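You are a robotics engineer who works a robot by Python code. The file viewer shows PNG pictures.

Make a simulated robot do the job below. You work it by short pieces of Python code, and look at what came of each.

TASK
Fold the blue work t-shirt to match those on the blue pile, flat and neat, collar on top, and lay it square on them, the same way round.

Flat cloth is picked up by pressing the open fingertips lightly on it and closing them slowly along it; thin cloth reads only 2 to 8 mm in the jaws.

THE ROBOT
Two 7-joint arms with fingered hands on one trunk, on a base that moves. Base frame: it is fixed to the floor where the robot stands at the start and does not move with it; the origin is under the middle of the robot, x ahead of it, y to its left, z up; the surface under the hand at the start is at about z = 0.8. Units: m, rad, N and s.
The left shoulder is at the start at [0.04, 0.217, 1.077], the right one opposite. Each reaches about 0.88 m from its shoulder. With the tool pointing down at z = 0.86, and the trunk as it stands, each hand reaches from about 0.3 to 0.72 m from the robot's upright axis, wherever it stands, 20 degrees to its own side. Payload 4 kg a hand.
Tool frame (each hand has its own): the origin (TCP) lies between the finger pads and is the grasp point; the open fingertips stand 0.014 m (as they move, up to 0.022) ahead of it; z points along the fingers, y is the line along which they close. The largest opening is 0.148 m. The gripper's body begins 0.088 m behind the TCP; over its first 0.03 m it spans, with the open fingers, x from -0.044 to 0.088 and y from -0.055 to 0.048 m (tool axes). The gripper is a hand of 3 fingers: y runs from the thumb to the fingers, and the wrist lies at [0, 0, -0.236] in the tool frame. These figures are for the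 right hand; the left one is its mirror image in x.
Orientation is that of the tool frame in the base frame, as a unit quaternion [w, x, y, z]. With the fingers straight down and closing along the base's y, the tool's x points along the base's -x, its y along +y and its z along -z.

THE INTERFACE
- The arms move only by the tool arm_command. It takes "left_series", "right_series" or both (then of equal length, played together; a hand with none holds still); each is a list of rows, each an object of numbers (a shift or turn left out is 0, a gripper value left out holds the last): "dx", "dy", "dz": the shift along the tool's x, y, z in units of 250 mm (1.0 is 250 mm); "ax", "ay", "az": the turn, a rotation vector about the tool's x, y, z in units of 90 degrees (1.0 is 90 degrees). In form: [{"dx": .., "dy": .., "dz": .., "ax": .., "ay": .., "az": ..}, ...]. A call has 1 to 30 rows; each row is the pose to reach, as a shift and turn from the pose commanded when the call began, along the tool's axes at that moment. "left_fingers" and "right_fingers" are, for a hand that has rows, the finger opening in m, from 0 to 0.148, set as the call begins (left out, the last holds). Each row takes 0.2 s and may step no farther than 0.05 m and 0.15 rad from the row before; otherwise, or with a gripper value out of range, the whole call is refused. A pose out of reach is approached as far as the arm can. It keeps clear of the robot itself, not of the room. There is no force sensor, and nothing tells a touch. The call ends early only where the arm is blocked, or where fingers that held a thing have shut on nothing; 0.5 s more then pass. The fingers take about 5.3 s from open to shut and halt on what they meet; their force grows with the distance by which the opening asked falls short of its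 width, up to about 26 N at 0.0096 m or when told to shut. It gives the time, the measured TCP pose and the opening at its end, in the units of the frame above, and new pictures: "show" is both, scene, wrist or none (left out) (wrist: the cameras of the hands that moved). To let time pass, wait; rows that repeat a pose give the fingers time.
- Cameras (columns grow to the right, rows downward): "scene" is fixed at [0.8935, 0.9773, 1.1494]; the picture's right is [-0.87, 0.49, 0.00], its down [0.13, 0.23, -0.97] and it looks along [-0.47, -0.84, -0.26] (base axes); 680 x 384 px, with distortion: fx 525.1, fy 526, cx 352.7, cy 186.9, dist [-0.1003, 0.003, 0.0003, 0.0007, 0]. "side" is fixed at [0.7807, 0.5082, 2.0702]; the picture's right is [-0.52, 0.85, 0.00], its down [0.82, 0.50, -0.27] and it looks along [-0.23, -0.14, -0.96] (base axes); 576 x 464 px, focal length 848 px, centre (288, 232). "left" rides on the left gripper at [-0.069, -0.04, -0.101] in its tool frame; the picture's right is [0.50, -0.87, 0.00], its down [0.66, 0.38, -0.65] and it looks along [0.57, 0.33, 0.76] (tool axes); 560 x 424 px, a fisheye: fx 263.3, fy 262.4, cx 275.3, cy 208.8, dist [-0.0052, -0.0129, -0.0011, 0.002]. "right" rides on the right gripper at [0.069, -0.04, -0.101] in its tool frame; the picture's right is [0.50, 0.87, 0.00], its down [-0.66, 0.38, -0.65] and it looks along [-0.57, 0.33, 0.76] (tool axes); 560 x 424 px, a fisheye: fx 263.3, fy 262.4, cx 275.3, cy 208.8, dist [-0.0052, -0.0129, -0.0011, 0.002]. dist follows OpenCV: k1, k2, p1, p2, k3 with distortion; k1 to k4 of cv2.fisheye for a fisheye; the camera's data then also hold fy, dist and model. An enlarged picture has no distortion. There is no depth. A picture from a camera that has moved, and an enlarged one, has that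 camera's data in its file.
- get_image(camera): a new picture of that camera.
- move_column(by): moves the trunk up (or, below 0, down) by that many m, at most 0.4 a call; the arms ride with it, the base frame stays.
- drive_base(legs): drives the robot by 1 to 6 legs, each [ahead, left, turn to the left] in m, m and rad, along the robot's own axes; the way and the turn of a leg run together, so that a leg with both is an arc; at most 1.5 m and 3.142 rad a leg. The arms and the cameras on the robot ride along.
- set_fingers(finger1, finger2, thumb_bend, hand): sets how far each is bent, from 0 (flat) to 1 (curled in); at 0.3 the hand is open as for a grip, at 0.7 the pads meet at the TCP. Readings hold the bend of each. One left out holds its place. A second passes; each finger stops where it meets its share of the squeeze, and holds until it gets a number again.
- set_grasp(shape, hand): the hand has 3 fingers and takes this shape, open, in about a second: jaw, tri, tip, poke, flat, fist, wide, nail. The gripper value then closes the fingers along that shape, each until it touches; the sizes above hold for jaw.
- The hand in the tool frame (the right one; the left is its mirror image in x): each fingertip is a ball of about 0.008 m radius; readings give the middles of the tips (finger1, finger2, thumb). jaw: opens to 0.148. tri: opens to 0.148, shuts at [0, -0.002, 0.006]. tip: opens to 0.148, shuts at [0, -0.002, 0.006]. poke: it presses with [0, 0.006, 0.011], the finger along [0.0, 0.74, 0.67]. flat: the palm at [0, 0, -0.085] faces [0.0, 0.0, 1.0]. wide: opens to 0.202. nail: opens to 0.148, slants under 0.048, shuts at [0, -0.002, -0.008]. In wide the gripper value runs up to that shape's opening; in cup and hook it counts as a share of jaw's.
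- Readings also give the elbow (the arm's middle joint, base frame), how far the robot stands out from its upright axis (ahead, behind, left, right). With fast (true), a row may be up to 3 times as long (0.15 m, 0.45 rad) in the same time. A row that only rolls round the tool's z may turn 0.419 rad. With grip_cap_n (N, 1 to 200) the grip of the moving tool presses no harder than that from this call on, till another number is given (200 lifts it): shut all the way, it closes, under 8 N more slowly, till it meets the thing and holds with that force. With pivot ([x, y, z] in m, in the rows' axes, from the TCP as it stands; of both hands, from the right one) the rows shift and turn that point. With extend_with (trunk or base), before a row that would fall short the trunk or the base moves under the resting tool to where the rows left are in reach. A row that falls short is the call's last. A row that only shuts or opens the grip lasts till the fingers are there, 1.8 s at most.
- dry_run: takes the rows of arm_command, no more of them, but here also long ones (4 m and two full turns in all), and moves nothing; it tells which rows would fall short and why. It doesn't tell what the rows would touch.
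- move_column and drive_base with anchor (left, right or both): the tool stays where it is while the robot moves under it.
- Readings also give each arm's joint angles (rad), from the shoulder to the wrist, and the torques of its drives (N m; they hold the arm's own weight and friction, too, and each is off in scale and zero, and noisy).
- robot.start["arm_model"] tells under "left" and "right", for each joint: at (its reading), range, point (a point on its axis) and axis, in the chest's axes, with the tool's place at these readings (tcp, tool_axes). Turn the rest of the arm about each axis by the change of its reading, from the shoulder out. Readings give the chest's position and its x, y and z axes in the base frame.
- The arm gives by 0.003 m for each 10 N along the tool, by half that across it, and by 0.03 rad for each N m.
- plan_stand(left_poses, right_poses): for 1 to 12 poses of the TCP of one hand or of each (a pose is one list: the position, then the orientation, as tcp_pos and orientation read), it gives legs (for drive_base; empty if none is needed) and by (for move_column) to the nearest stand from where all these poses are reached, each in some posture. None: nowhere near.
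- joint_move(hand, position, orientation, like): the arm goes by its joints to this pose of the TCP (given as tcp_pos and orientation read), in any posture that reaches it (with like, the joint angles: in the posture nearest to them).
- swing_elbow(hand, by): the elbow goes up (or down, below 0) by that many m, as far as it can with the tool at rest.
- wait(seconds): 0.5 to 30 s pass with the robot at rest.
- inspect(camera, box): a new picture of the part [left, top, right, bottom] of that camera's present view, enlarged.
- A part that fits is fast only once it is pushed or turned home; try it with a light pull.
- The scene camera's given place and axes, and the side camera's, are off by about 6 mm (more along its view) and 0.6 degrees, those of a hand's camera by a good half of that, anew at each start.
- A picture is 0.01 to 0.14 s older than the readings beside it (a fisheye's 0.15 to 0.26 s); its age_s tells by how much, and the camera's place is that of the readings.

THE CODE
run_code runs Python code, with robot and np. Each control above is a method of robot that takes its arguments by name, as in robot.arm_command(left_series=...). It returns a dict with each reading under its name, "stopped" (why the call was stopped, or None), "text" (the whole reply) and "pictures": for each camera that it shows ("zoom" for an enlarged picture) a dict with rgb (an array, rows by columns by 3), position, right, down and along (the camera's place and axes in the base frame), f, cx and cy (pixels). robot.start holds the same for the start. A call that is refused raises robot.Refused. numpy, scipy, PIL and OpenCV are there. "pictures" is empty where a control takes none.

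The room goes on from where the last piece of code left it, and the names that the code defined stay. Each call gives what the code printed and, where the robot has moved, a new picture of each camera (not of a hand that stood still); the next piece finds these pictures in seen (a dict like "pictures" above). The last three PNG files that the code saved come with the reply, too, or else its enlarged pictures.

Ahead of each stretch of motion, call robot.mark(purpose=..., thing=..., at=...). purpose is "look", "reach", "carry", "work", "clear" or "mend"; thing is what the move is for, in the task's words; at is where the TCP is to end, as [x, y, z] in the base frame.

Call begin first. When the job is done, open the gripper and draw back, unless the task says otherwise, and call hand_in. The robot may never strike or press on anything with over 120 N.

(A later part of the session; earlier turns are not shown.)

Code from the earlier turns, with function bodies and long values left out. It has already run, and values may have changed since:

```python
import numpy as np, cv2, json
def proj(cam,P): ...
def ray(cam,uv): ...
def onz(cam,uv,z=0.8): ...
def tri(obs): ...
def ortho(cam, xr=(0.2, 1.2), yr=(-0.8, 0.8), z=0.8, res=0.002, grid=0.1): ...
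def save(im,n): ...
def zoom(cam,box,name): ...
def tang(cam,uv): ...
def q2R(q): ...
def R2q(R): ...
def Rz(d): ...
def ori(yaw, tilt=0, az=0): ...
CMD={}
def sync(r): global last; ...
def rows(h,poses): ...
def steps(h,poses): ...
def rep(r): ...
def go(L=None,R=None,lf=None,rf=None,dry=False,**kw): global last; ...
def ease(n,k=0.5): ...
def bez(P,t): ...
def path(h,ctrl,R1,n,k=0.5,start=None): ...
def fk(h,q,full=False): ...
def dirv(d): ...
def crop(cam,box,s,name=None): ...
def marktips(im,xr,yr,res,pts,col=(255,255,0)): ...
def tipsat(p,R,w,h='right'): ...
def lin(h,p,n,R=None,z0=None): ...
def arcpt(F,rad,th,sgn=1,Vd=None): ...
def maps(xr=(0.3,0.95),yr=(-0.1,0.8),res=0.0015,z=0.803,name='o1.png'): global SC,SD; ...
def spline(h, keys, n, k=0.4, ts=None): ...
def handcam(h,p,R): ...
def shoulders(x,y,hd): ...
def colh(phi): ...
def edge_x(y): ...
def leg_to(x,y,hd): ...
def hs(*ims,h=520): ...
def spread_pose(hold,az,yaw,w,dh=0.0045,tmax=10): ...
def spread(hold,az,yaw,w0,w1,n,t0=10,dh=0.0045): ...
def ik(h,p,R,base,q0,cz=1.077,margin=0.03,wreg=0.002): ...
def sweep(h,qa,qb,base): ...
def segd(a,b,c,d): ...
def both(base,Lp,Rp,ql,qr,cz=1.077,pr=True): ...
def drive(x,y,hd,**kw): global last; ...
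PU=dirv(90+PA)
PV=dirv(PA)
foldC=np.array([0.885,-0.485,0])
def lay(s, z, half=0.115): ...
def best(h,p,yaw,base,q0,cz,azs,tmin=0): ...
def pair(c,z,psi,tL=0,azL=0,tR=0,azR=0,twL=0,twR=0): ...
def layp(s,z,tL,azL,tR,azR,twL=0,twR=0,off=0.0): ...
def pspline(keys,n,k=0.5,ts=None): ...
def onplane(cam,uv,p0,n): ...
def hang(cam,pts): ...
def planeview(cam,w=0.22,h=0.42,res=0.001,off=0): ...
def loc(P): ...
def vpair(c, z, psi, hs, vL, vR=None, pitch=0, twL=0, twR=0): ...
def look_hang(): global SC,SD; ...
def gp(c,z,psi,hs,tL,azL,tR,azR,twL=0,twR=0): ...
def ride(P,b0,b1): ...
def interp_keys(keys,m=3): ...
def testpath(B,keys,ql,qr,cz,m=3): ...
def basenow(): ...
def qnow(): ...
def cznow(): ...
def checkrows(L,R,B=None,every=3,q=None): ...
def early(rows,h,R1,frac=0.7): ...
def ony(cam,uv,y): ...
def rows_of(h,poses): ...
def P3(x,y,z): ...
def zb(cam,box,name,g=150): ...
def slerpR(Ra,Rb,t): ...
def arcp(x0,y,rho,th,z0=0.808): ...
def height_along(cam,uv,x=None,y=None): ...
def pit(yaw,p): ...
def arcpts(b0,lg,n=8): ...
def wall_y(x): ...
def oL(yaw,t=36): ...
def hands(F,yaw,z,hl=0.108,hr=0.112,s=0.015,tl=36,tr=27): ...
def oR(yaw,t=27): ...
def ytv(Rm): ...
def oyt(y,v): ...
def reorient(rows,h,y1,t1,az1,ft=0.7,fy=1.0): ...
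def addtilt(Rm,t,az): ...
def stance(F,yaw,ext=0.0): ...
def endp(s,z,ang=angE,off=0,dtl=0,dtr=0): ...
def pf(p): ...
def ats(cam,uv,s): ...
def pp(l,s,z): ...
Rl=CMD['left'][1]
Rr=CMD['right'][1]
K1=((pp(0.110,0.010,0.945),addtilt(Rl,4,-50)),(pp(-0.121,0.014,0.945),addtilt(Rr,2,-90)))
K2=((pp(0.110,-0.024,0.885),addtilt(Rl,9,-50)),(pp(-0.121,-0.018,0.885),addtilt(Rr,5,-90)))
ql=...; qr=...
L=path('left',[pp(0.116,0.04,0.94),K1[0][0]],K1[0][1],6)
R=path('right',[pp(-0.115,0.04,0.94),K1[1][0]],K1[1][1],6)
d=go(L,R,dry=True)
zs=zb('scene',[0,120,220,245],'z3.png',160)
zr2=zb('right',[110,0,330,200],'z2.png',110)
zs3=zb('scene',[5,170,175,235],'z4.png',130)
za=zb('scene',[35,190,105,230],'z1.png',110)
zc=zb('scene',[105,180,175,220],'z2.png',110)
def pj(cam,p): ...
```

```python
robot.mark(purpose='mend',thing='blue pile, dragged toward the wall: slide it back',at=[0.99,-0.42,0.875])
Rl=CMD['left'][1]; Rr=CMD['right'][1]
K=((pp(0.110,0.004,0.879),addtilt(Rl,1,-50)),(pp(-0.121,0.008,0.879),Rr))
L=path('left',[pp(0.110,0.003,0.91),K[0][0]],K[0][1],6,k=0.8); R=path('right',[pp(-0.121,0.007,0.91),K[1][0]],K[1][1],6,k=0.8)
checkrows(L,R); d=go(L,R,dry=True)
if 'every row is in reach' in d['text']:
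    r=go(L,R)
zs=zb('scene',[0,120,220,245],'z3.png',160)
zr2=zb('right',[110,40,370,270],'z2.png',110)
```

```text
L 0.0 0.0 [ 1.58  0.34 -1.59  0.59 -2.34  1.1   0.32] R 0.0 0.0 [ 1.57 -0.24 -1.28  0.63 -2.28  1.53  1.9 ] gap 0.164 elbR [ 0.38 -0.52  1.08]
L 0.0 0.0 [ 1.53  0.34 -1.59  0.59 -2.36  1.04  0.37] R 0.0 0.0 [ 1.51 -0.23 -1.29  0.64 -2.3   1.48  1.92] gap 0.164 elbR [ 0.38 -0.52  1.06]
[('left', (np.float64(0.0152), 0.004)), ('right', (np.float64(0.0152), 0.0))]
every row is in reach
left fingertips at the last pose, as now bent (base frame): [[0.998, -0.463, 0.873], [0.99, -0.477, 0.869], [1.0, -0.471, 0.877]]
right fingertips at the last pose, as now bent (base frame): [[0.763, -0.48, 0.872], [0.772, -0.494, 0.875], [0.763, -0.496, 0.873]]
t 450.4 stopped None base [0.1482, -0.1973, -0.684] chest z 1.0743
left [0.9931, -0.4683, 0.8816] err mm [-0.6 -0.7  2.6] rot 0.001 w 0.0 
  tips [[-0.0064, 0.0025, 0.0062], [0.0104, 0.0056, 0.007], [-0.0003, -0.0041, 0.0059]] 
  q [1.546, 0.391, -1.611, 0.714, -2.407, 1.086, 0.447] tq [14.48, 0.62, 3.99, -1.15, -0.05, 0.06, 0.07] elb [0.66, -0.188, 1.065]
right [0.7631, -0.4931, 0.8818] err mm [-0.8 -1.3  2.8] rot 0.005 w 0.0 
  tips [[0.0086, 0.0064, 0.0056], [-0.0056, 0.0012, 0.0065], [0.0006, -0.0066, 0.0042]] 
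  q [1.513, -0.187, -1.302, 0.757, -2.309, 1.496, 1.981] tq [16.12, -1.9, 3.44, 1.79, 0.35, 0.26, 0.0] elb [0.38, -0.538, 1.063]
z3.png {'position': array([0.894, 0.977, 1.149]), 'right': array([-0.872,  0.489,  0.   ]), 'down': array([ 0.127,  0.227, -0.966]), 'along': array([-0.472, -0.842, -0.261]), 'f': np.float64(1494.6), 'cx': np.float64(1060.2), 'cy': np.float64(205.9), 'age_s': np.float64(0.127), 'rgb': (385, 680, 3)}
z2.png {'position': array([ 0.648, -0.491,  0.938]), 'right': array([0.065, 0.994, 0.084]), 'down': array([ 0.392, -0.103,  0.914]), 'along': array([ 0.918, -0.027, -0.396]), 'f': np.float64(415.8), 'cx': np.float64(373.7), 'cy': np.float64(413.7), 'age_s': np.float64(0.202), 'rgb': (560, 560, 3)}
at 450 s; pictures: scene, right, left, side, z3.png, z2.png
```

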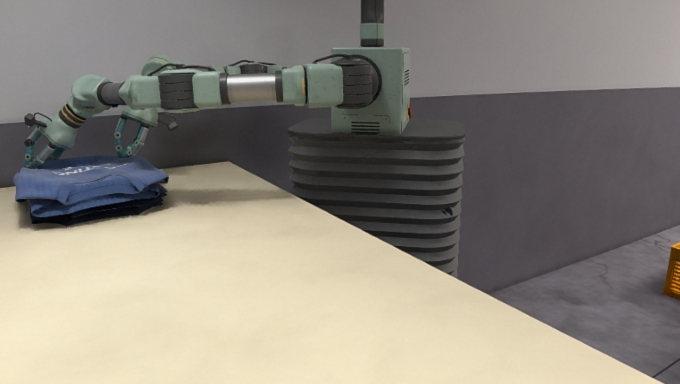

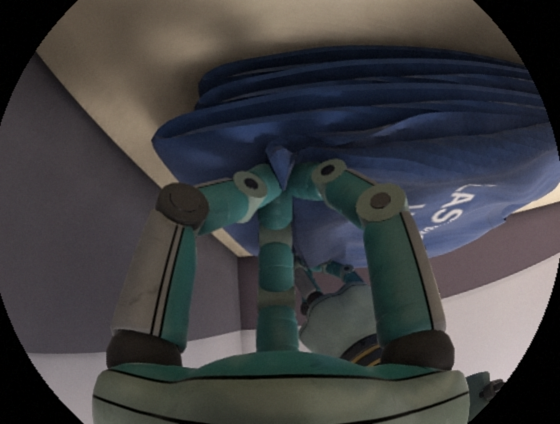

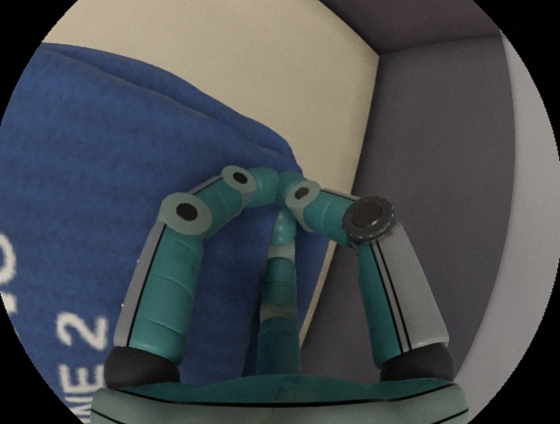

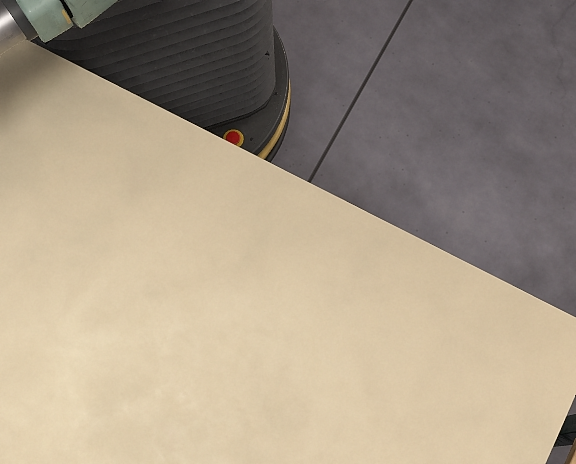

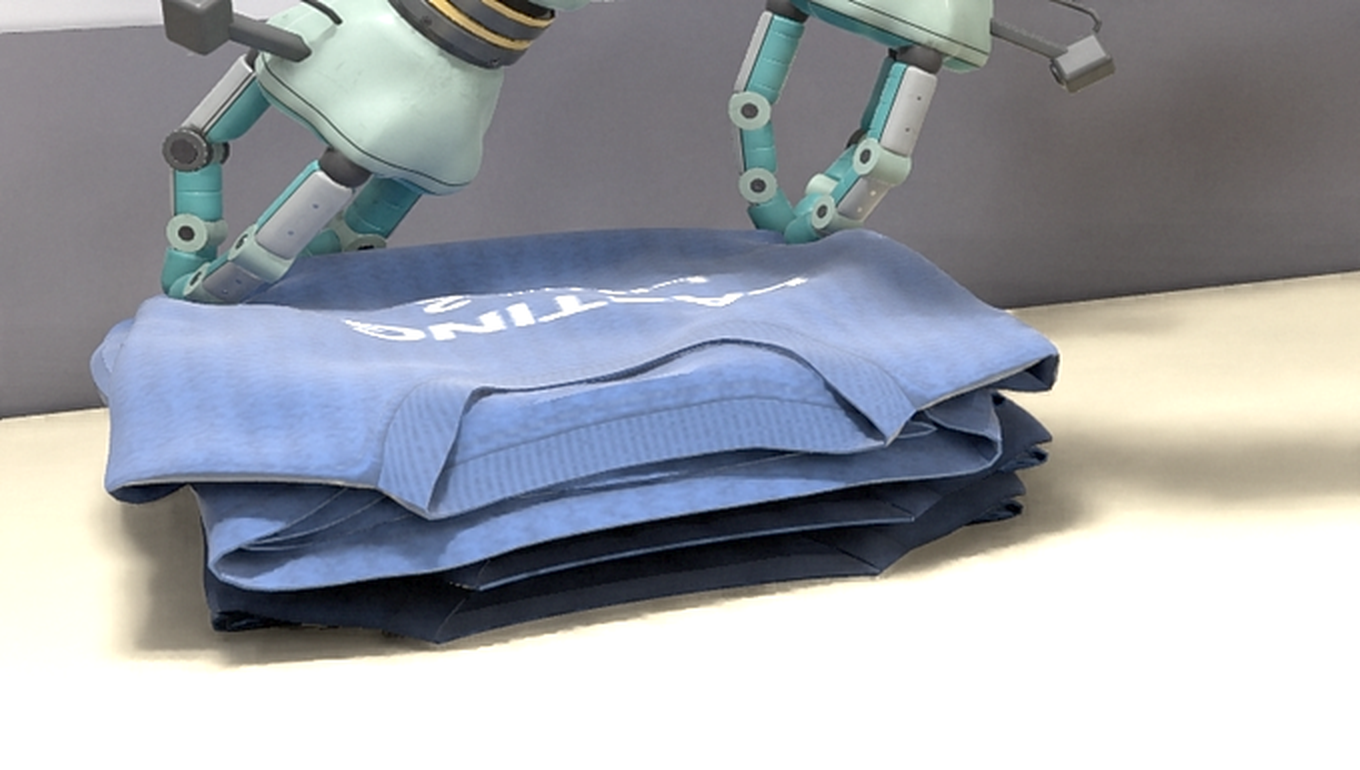

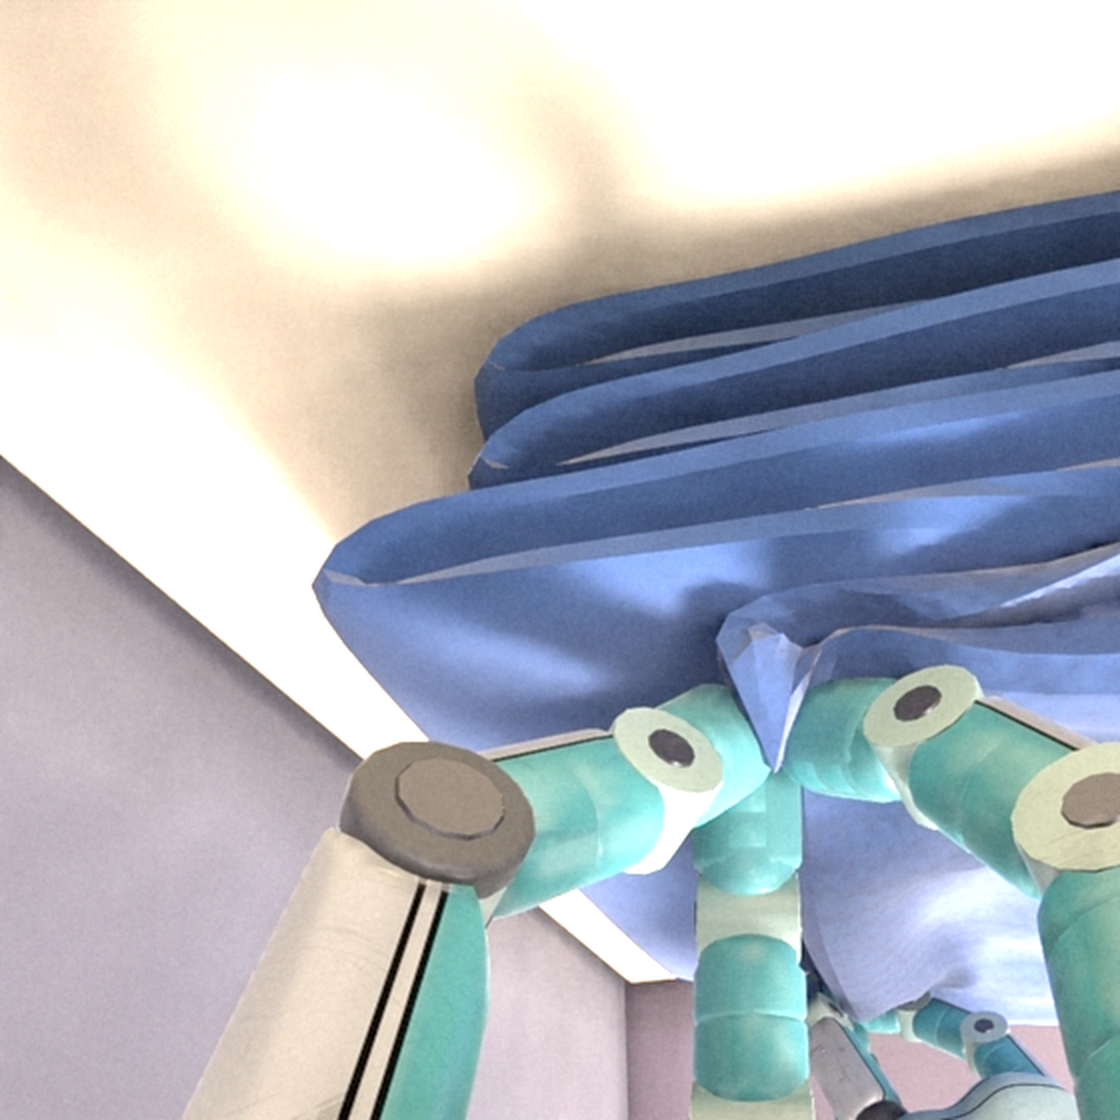

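```python
L=path('left',[pp(0.120,0.049,0.879)],CMD['left'][1],6); R=path('right',[pp(-0.111,0.046,0.879)],CMD['right'][1],6)
r=go(L,R)
zs=zb('scene',[0,120,220,245],'z3.png',160)
zr2=zb('right',[110,40,370,270],'z2.png',110)
```

```text
t 452.1 stopped None base [0.1483, -0.1973, -0.682] chest z 1.0743
left [0.9965, -0.4238, 0.8809] err mm [-1.6 -2.1  1.9] rot 0.003 w 0.0 
  tips [[-0.0064, 0.0025, 0.0062], [0.0104, 0.0056, 0.007], [-0.0003, -0.0041, 0.0059]] 
  q [1.553, 0.548, -1.627, 0.934, -2.449, 1.114, 0.51] tq [14.56, 1.94, 4.46, -0.71, -0.27, 0.26, 0.0] elb [0.677, -0.133, 1.068]
right [0.7689, -0.4563, 0.8812] err mm [-0.3 -3.4  2.2] rot 0.005 w 0.0 
  tips [[0.0068, 0.0066, 0.0062], [-0.0056, 0.0012, 0.0065], [0.0006, -0.0066, 0.0042]] 
  q [1.515, -0.246, -1.318, 0.761, -2.332, 1.497, 2.051] tq [16.18, -3.69, 3.65, 2.86, 0.77, 0.46, 0.09] elb [0.388, -0.518, 1.063]
z3.png {'position': array([0.894, 0.977, 1.149]), 'right': array([-0.872,  0.489,  0.   ]), 'down': array([ 0.127,  0.227, -0.966]), 'along': array([-0.472, -0.842, -0.261]), 'f': np.float64(1494.6), 'cx': np.float64(1060.2), 'cy': np.float64(205.9), 'age_s': np.float64(0.117), 'rgb': (385, 680, 3)}
z2.png {'position': array([ 0.654, -0.454,  0.937]), 'right': array([0.067, 0.994, 0.081]), 'down': array([ 0.392, -0.101,  0.915]), 'along': array([ 0.918, -0.029, -0.396]), 'f': np.float64(415.8), 'cx': np.float64(373.7), 'cy': np.float64(413.7), 'age_s': np.float64(0.201), 'rgb': (560, 560, 3)}
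at 453 s; pictures: scene, right, left, side, z3.png, z2.png
```

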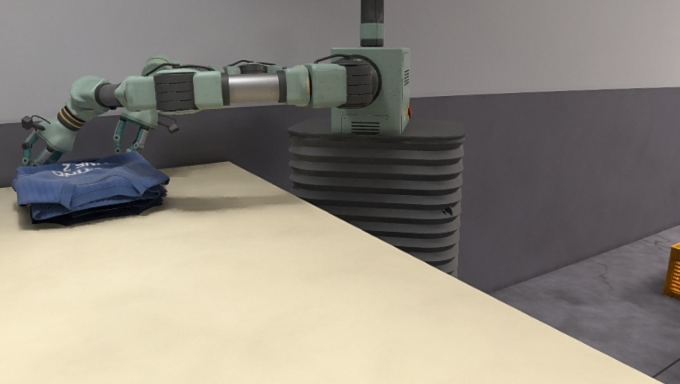

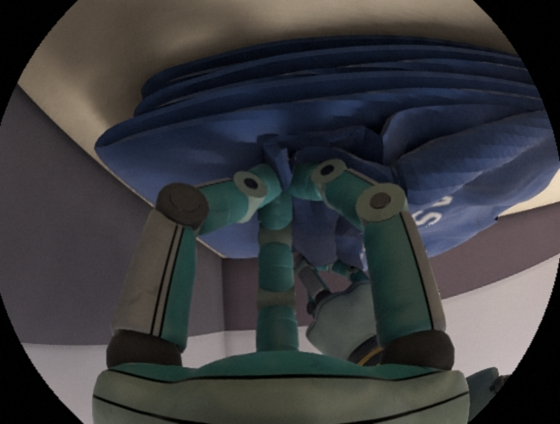

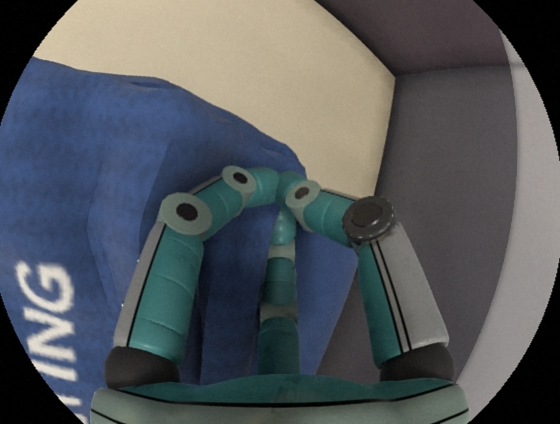

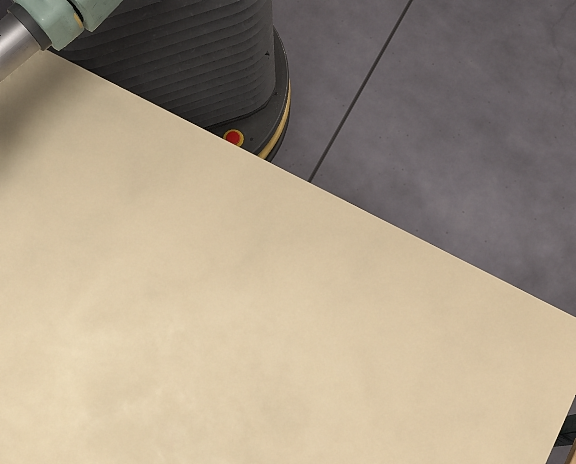

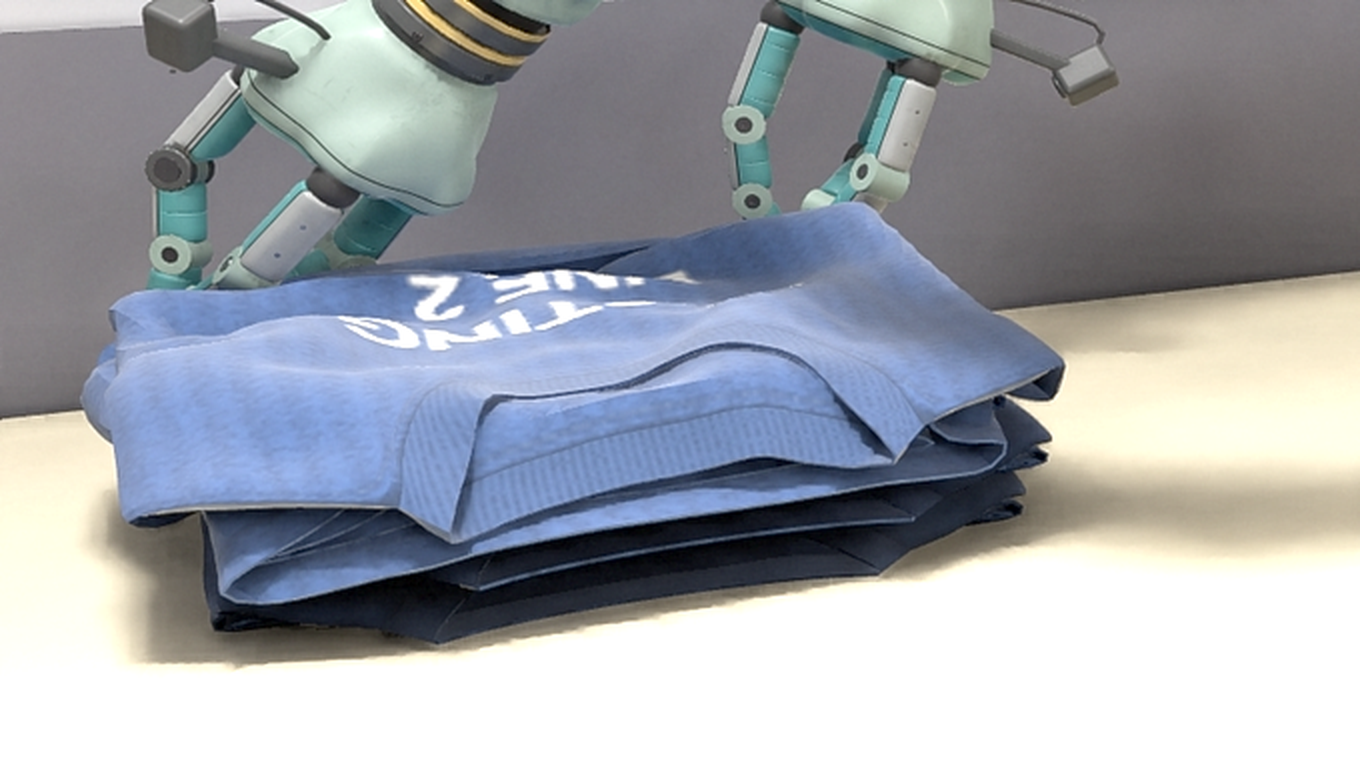

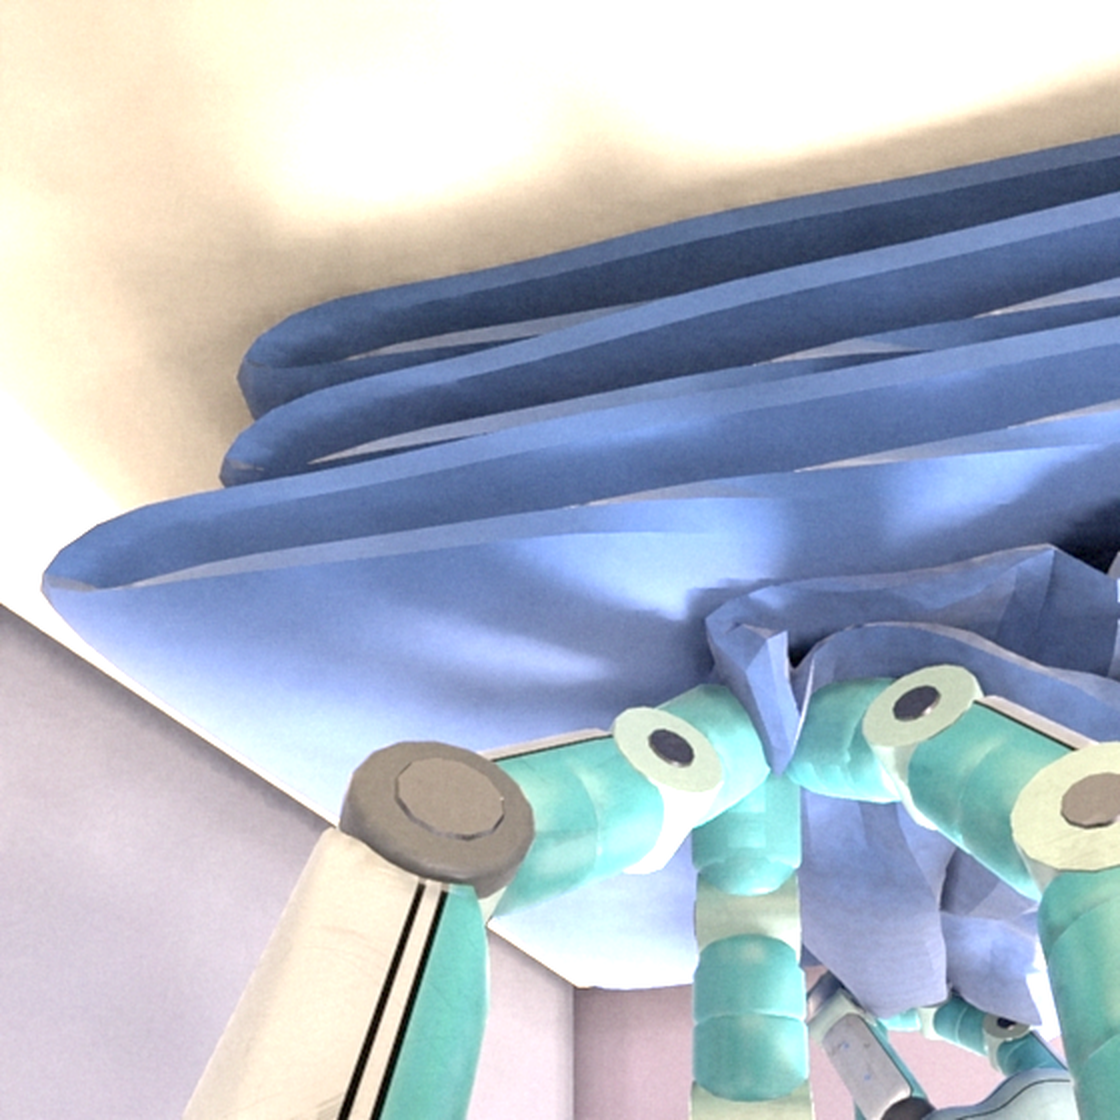

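```python
robot.mark(purpose='mend',thing='folded blue t-shirt: lift its hem free of the pile edge',at=[0.974,-0.388,1.07])
Rl=CMD['left'][1]; Rr=CMD['right'][1]
RL2=addtilt(Rl,-2,-30); RR2=addtilt(addtilt(Rr,7,0),3,90)
keys=[((pp(0.113,0.036,0.93),Rl),(pp(-0.118,0.036,0.93),slerpR(Rr,RR2,0.2))),
      ((pp(0.107,0.048,1.0),slerpR(Rl,RL2,0.6)),(pp(-0.124,0.05,1.0),slerpR(Rr,RR2,0.6))),
      ((pp(0.102,0.083,1.068),RL2),(pp(-0.129,0.087,1.068),RR2))]
L,R=pspline(keys,12,k=0.5)
checkrows(L,R); d=go(L,R,dry=True)
if 'every row is in reach' in d['text']:
    r=go(L,R)
zs=zb('scene',[0,80,260,245],'z3.png',160)
zr2=zb('right',[150,0,500,220],'z2.png',110)
```

```text
L 0.0 0.0 [ 1.59  0.48 -1.61  0.82 -2.39  1.13  0.42] R 0.0 0.0 [ 1.56 -0.25 -1.29  0.7  -2.3   1.51  1.99] gap 0.169 elbR [ 0.39 -0.52  1.08]
L 0.0 0.0 [ 1.68  0.48 -1.63  0.83 -2.36  1.23  0.34] R 0.0 0.0 [ 1.63 -0.21 -1.27  0.79 -2.28  1.57  2.02] gap 0.174 elbR [ 0.38 -0.53  1.11]
L 0.0 0.0 [ 1.8   0.51 -1.64  0.85 -2.32  1.35  0.24] R 0.0 0.0 [ 1.73 -0.2  -1.23  0.85 -2.27  1.63  2.07] gap 0.178 elbR [ 0.37 -0.53  1.14]
L 0.0 0.0 [ 1.88  0.56 -1.65  0.9  -2.3   1.44  0.18] R 0.0 0.0 [ 1.79 -0.22 -1.2   0.88 -2.26  1.67  2.12] gap 0.181 elbR [ 0.37 -0.52  1.16]
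[('left', (np.float64(0.0234), 0.007)), ('right', (np.float64(0.0236), 0.017))]
every row is in reach
left fingertips at the last pose, as now bent (base frame): [[0.98, -0.385, 1.062], [0.972, -0.4, 1.058], [0.982, -0.393, 1.066]]
right fingertips at the last pose, as now bent (base frame): [[0.747, -0.403, 1.062], [0.754, -0.417, 1.065], [0.746, -0.419, 1.061]]
t 456.5 stopped None base [0.1482, -0.1973, -0.682] chest z 1.0742
left [0.9761, -0.3902, 1.0674] err mm [-0.  -0.  -0.6] rot 0.003 w 0.0 
  tips [[-0.0064, 0.0025, 0.0062], [0.0104, 0.0056, 0.007], [-0.0003, -0.0041, 0.0059]] 
  q [1.902, 0.592, -1.663, 0.986, -2.321, 1.461, 0.222] tq [15.58, -1.55, 6.15, -0.5, -0.47, -0.51, 0.01] elb [0.667, -0.107, 1.176]
right [0.7462, -0.4146, 1.0676] err mm [-0.2 -0.2 -0.4] rot 0.006 w 0.0 
  tips [[0.0101, 0.0063, 0.0063], [-0.0056, 0.0012, 0.0065], [0.0006, -0.0066, 0.0042]] 
  q [1.799, -0.19, -1.215, 0.949, -2.25, 1.67, 2.162] tq [19.11, 1.73, 5.34, 0.98, -0.05, -0.21, 0.08] elb [0.371, -0.531, 1.165]
z3.png {'position': array([0.894, 0.977, 1.149]), 'right': array([-0.872,  0.489,  0.   ]), 'down': array([ 0.127,  0.227, -0.966]), 'along': array([-0.472, -0.842, -0.261]), 'f': np.float64(1160.2), 'cx': np.float64(839.4), 'cy': np.float64(249.8), 'age_s': np.float64(0.134), 'rgb': (385, 680, 3)}
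z2.png {'position': array([ 0.625, -0.414,  1.11 ]), 'right': array([0.055, 0.988, 0.144]), 'down': array([ 0.284, -0.154,  0.946]), 'along': array([ 0.957, -0.012, -0.289]), 'f': np.float64(196.6), 'cx': np.float64(138.2), 'cy': np.float64(421.5), 'age_s': np.float64(0.212), 'rgb': (560, 560, 3)}
at 457 s; pictures: scene, right, left, side, z3.png, z2.png
```

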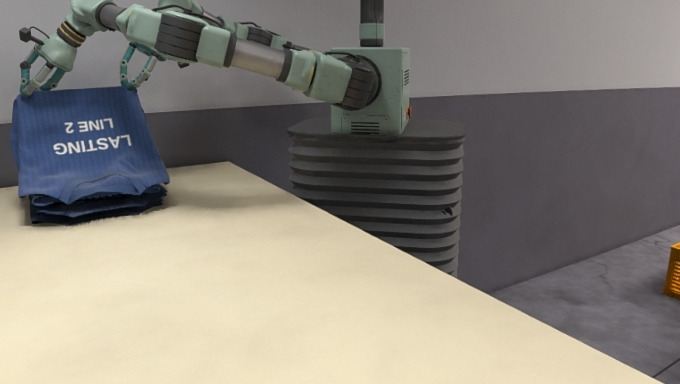

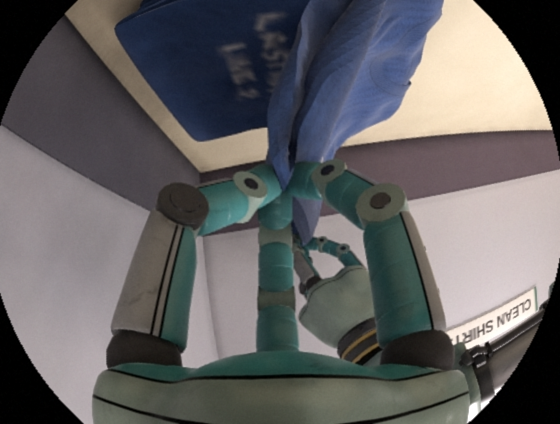

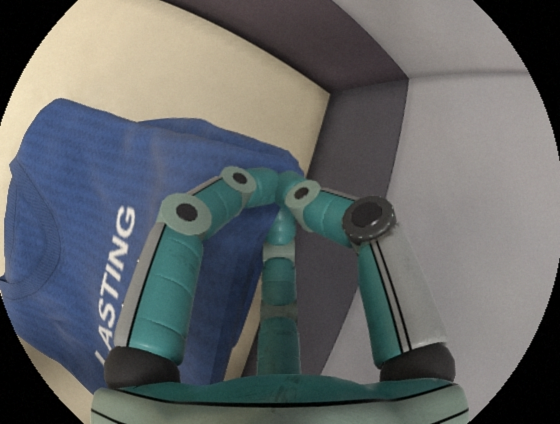

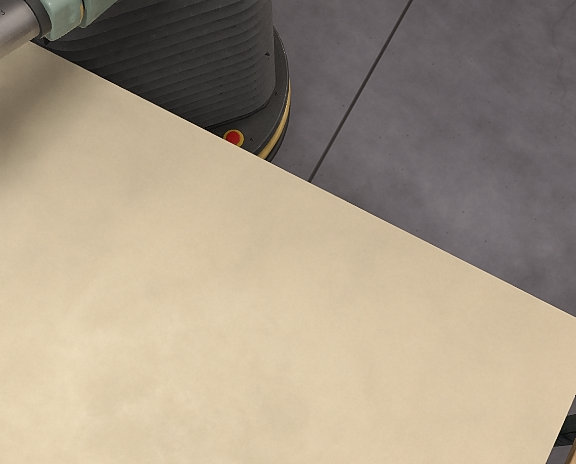

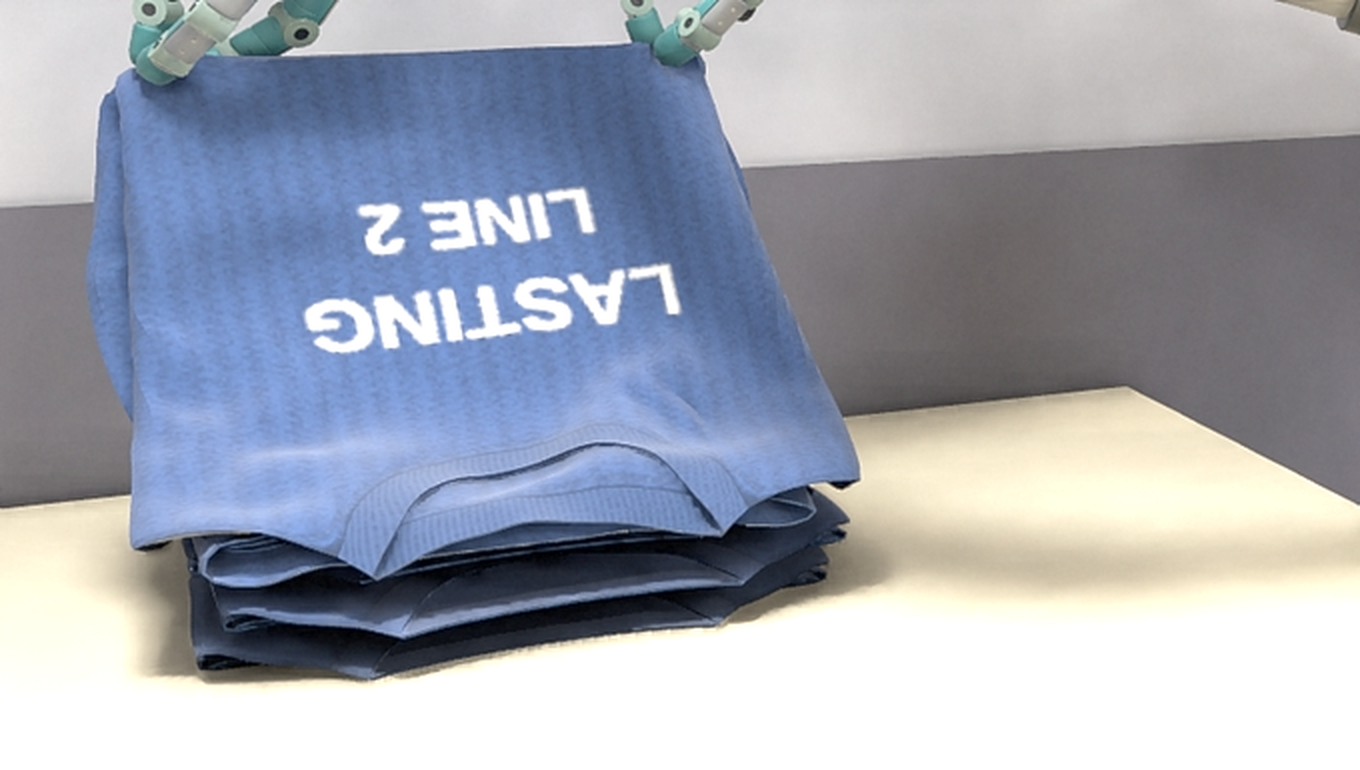

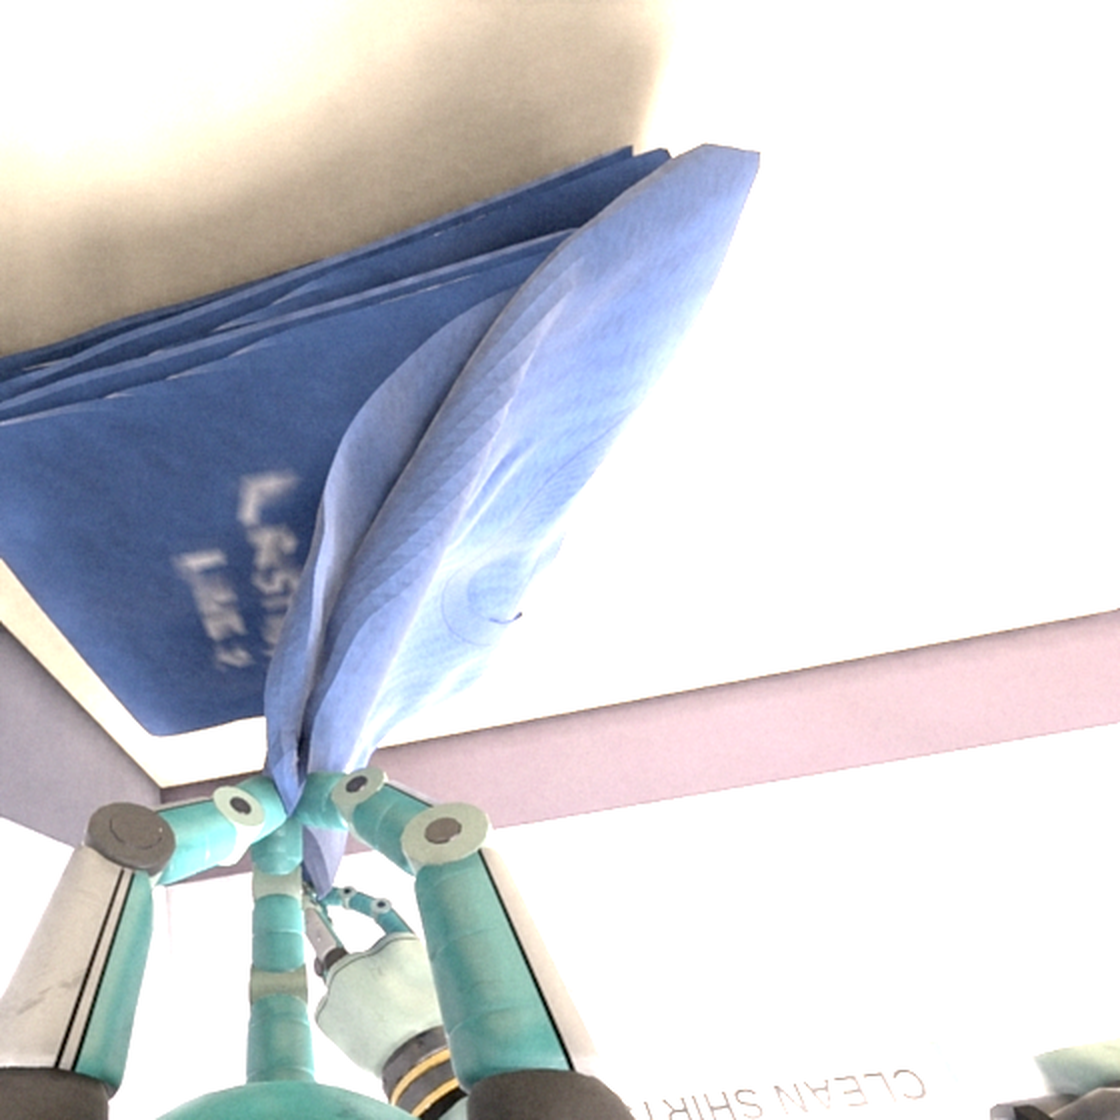

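```python
zs3=zb('scene',[5,170,175,235],'z4.png',120)
zl3=zb('left',[0,80,200,330],'z1.png',130)
print('pile bottom far sh',pf(onz(zs,(200/2,666/2),0.812)),'near',pf(onz(zs,(827/2,573/2),0.805)),'tips',pf(onz(zs,(372/2,679/2),0.803)),pf(onz(zs,(722/2,624/2),0.80)))
PRc=robot.get_image(camera='right')['pictures']['right']; PLc=robot.get_image(camera='left')['pictures']['left']
print('top fold corners',pf(onz(PRc,(115,28),0.847)),pf(onz(PRc,(196,141),0.85)))
print('near sh',pf(tri([(zr2,(758/2,153/2)),(zs,(860/2,475/2))])[0]),'far sh',pf(tri([(PLc,(57,98)),(zs,(131/2,540/2))])[0]),'far tip',pf(tri([(PLc,(9,165)),(zs,(376/2,578/2))])[0]))
zr3=zb('right',[90,0,230,150],'z2.png',90)
```

```text
z4.png {'position': array([0.894, 0.977, 1.149]), 'right': array([-0.872,  0.489,  0.   ]), 'down': array([ 0.127,  0.227, -0.966]), 'along': array([-0.472, -0.842, -0.261]), 'f': np.float64(1917.5), 'cx': np.float64(1337.0), 'cy': np.float64(132.8), 'age_s': np.float64(0.137), 'rgb': (385, 680, 3)}
z1.png {'position': array([ 0.966, -0.318,  1.174]), 'right': array([ 0.34 , -0.764,  0.548]), 'down': array([-0.94 , -0.296,  0.171]), 'along': array([ 0.031, -0.573, -0.819]), 'f': np.float64(130.6), 'cx': np.float64(279.8), 'cy': np.float64(279.8), 'age_s': np.float64(0.181), 'rgb': (560, 560, 3)}
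pile bottom far sh [0.139 0.284 0.812] near [-0.133  0.28   0.805] tips [0.078 0.319 0.803] [-0.071  0.319  0.8  ]
top fold corners [-0.149 -0.053  0.847] [ 0.11  -0.068  0.85 ]
near sh [-0.149  0.3    0.858] far sh [0.154 0.256 0.866] far tip [0.068 0.308 0.846]
z2.png {'position': array([ 0.625, -0.414,  1.11 ]), 'right': array([0.055, 0.988, 0.144]), 'down': array([ 0.284, -0.154,  0.946]), 'along': array([ 0.957, -0.012, -0.289]), 'f': np.float64(469.5), 'cx': np.float64(616.8), 'cy': np.float64(667.9), 'age_s': np.float64(0.212), 'rgb': (560, 560, 3)}
at 457 s; pictures: z4.png, z1.png, z2.png
```

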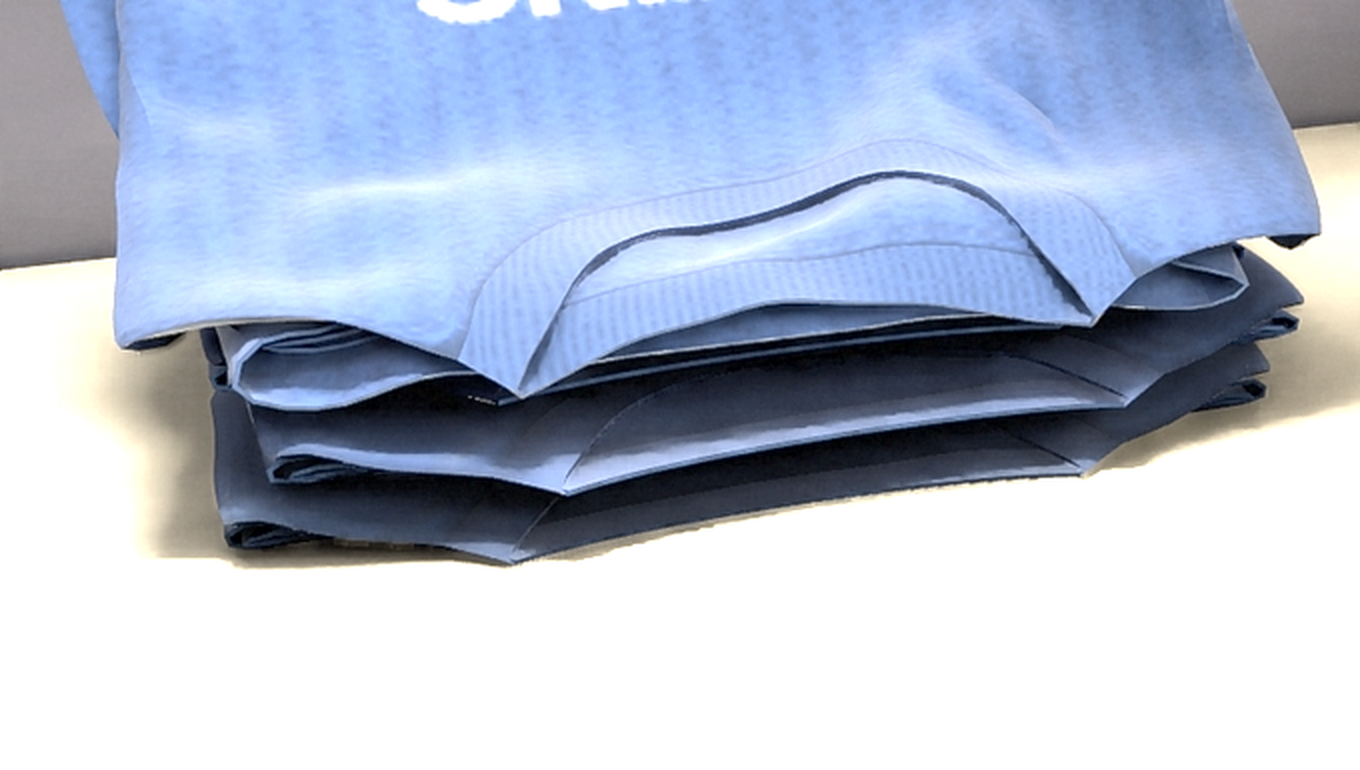

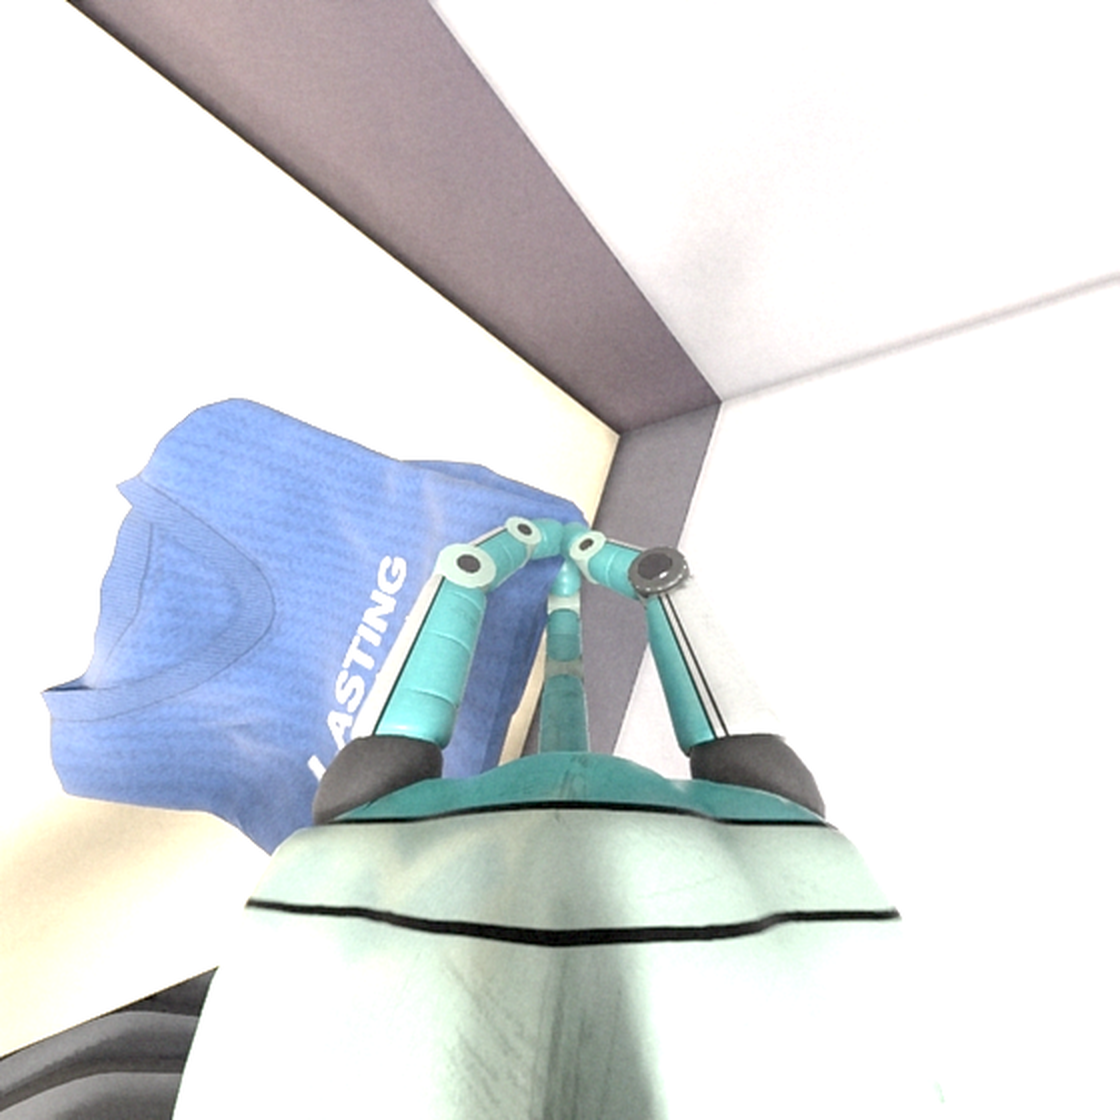

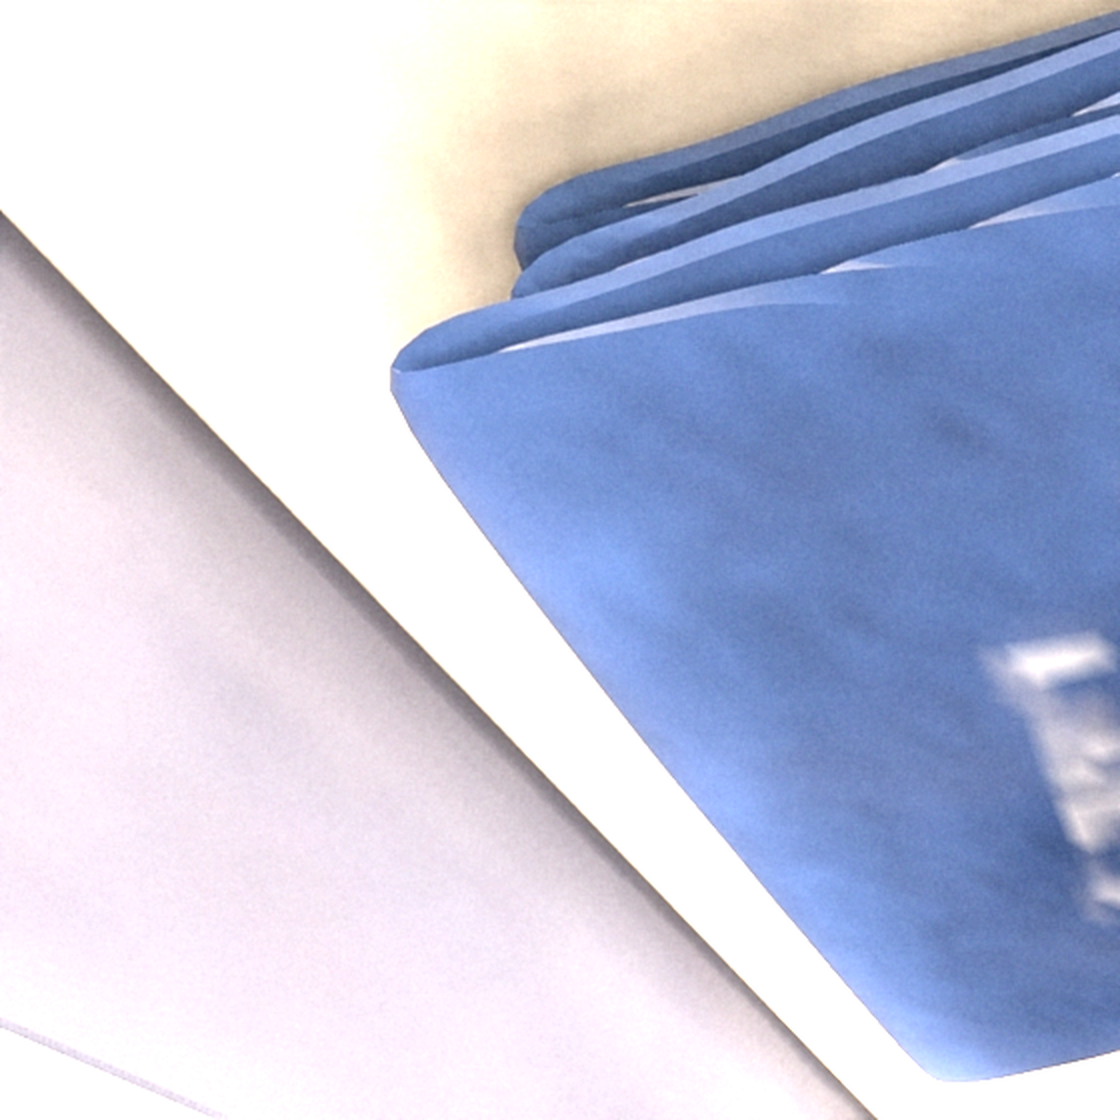

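```python
print('near tip',pf(tri([(zl3,(42/2,692/2)),(zs3,(1093/2,322/2))])[0]),'far tip',pf(tri([(zl3,(117/2,487/2)),(zs3,(520/2,397/2))])[0]),'near sh',pf(tri([(zl3,(66/2,793/2)),(zs3,(1320/2,232/2))])[0]),'far sh',pf(tri([(zl3,(200/2,407/2)),(zs3,(118/2,340/2))])[0]))
print('top far tip',pf(onz(zs3,(500/2,403/2),0.839)))
Rl=CMD['left'][1]; Rr=CMD['right'][1]
L=path('left',[pp(0.102,0.070,1.078)],Rl,4); R=path('right',[pp(-0.129,0.062,1.082)],Rr,4)
checkrows(L,R); d=go(L,R,dry=True)
if 'every row is in reach' in d['text']:
    r=go(L,R)
zs3=zb('scene',[5,170,175,235],'z4.png',120)
zl3=zb('left',[0,60,200,330],'z1.png',130)
zr3=zb('right',[90,0,230,150],'z2.png',90)
```

```text
near tip [-0.078  0.321  0.846] far tip [0.068 0.308 0.845] near sh [-0.15   0.3    0.858] far sh [0.146 0.272 0.867]
top far tip [0.073 0.287 0.839]
L 0.0 0.0 [ 1.89  0.51 -1.65  0.82 -2.29  1.44  0.14] R 0.0 0.0 [ 1.82 -0.21 -1.21  0.8  -2.22  1.66  2.05] gap 0.183 elbR [ 0.37 -0.52  1.17]
L 0.0 0.0 [ 1.89  0.5  -1.65  0.8  -2.28  1.44  0.13] R 0.0 0.0 [ 1.82 -0.21 -1.21  0.78 -2.21  1.66  2.02] gap 0.184 elbR [ 0.37 -0.52  1.17]
[('left', (np.float64(0.0049), 0.0)), ('right', (np.float64(0.0085), 0.0))]
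every row is in reach
left fingertips at the last pose, as now bent (base frame): [[0.982, -0.398, 1.072], [0.973, -0.413, 1.068], [0.984, -0.406, 1.076]]
right fingertips at the last pose, as now bent (base frame): [[0.749, -0.428, 1.076], [0.757, -0.441, 1.079], [0.749, -0.444, 1.075]]
t 458.4 stopped None base [0.1482, -0.1973, -0.682] chest z 1.0742
left [0.9773, -0.4029, 1.078] err mm [-0.4  0.2  0. ] rot 0.003 w 0.0 
  tips [[-0.0064, 0.0025, 0.0062], [0.0104, 0.0056, 0.007], [-0.0003, -0.0041, 0.0059]] 
  q [1.909, 0.538, -1.66, 0.901, -2.304, 1.463, 0.183] tq [15.64, -1.53, 6.01, -1.58, -0.49, -0.58, 0.04] elb [0.662, -0.125, 1.182]
right [0.749, -0.4399, 1.0819] err mm [-0.4 -0.7 -0.1] rot 0.006 w 0.0 
  tips [[0.0101, 0.0063, 0.0063], [-0.0056, 0.0012, 0.0065], [0.0006, -0.0066, 0.0042]] 
  q [1.826, -0.182, -1.208, 0.86, -2.217, 1.677, 2.068] tq [19.68, 1.54, 5.2, 0.84, 0.02, -0.23, 0.01] elb [0.367, -0.532, 1.175]
z4.png {'position': array([0.894, 0.977, 1.149]), 'right': array([-0.872,  0.489,  0.   ]), 'down': array([ 0.127,  0.227, -0.966]), 'along': array([-0.472, -0.842, -0.261]), 'f': np.float64(1917.5), 'cx': np.float64(1337.0), 'cy': np.float64(132.8), 'age_s': np.float64(0.135), 'rgb': (385, 680, 3)}
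z1.png {'position': array([ 0.968, -0.331,  1.184]), 'right': array([ 0.34 , -0.764,  0.548]), 'down': array([-0.94 , -0.295,  0.171]), 'along': array([ 0.031, -0.573, -0.819]), 'f': np.float64(130.6), 'cx': np.float64(279.8), 'cy': np.float64(279.8), 'age_s': np.float64(0.181), 'rgb': (560, 560, 3)}
z2.png {'position': array([ 0.628, -0.44 ,  1.124]), 'right': array([0.055, 0.988, 0.144]), 'down': array([ 0.284, -0.154,  0.946]), 'along': array([ 0.957, -0.011, -0.289]), 'f': np.float64(469.5), 'cx': np.float64(616.8), 'cy': np.float64(667.9), 'age_s': np.float64(0.211), 'rgb': (560, 560, 3)}
at 459 s; pictures: scene, right, left, side, z4.png, z1.png, z2.png
```

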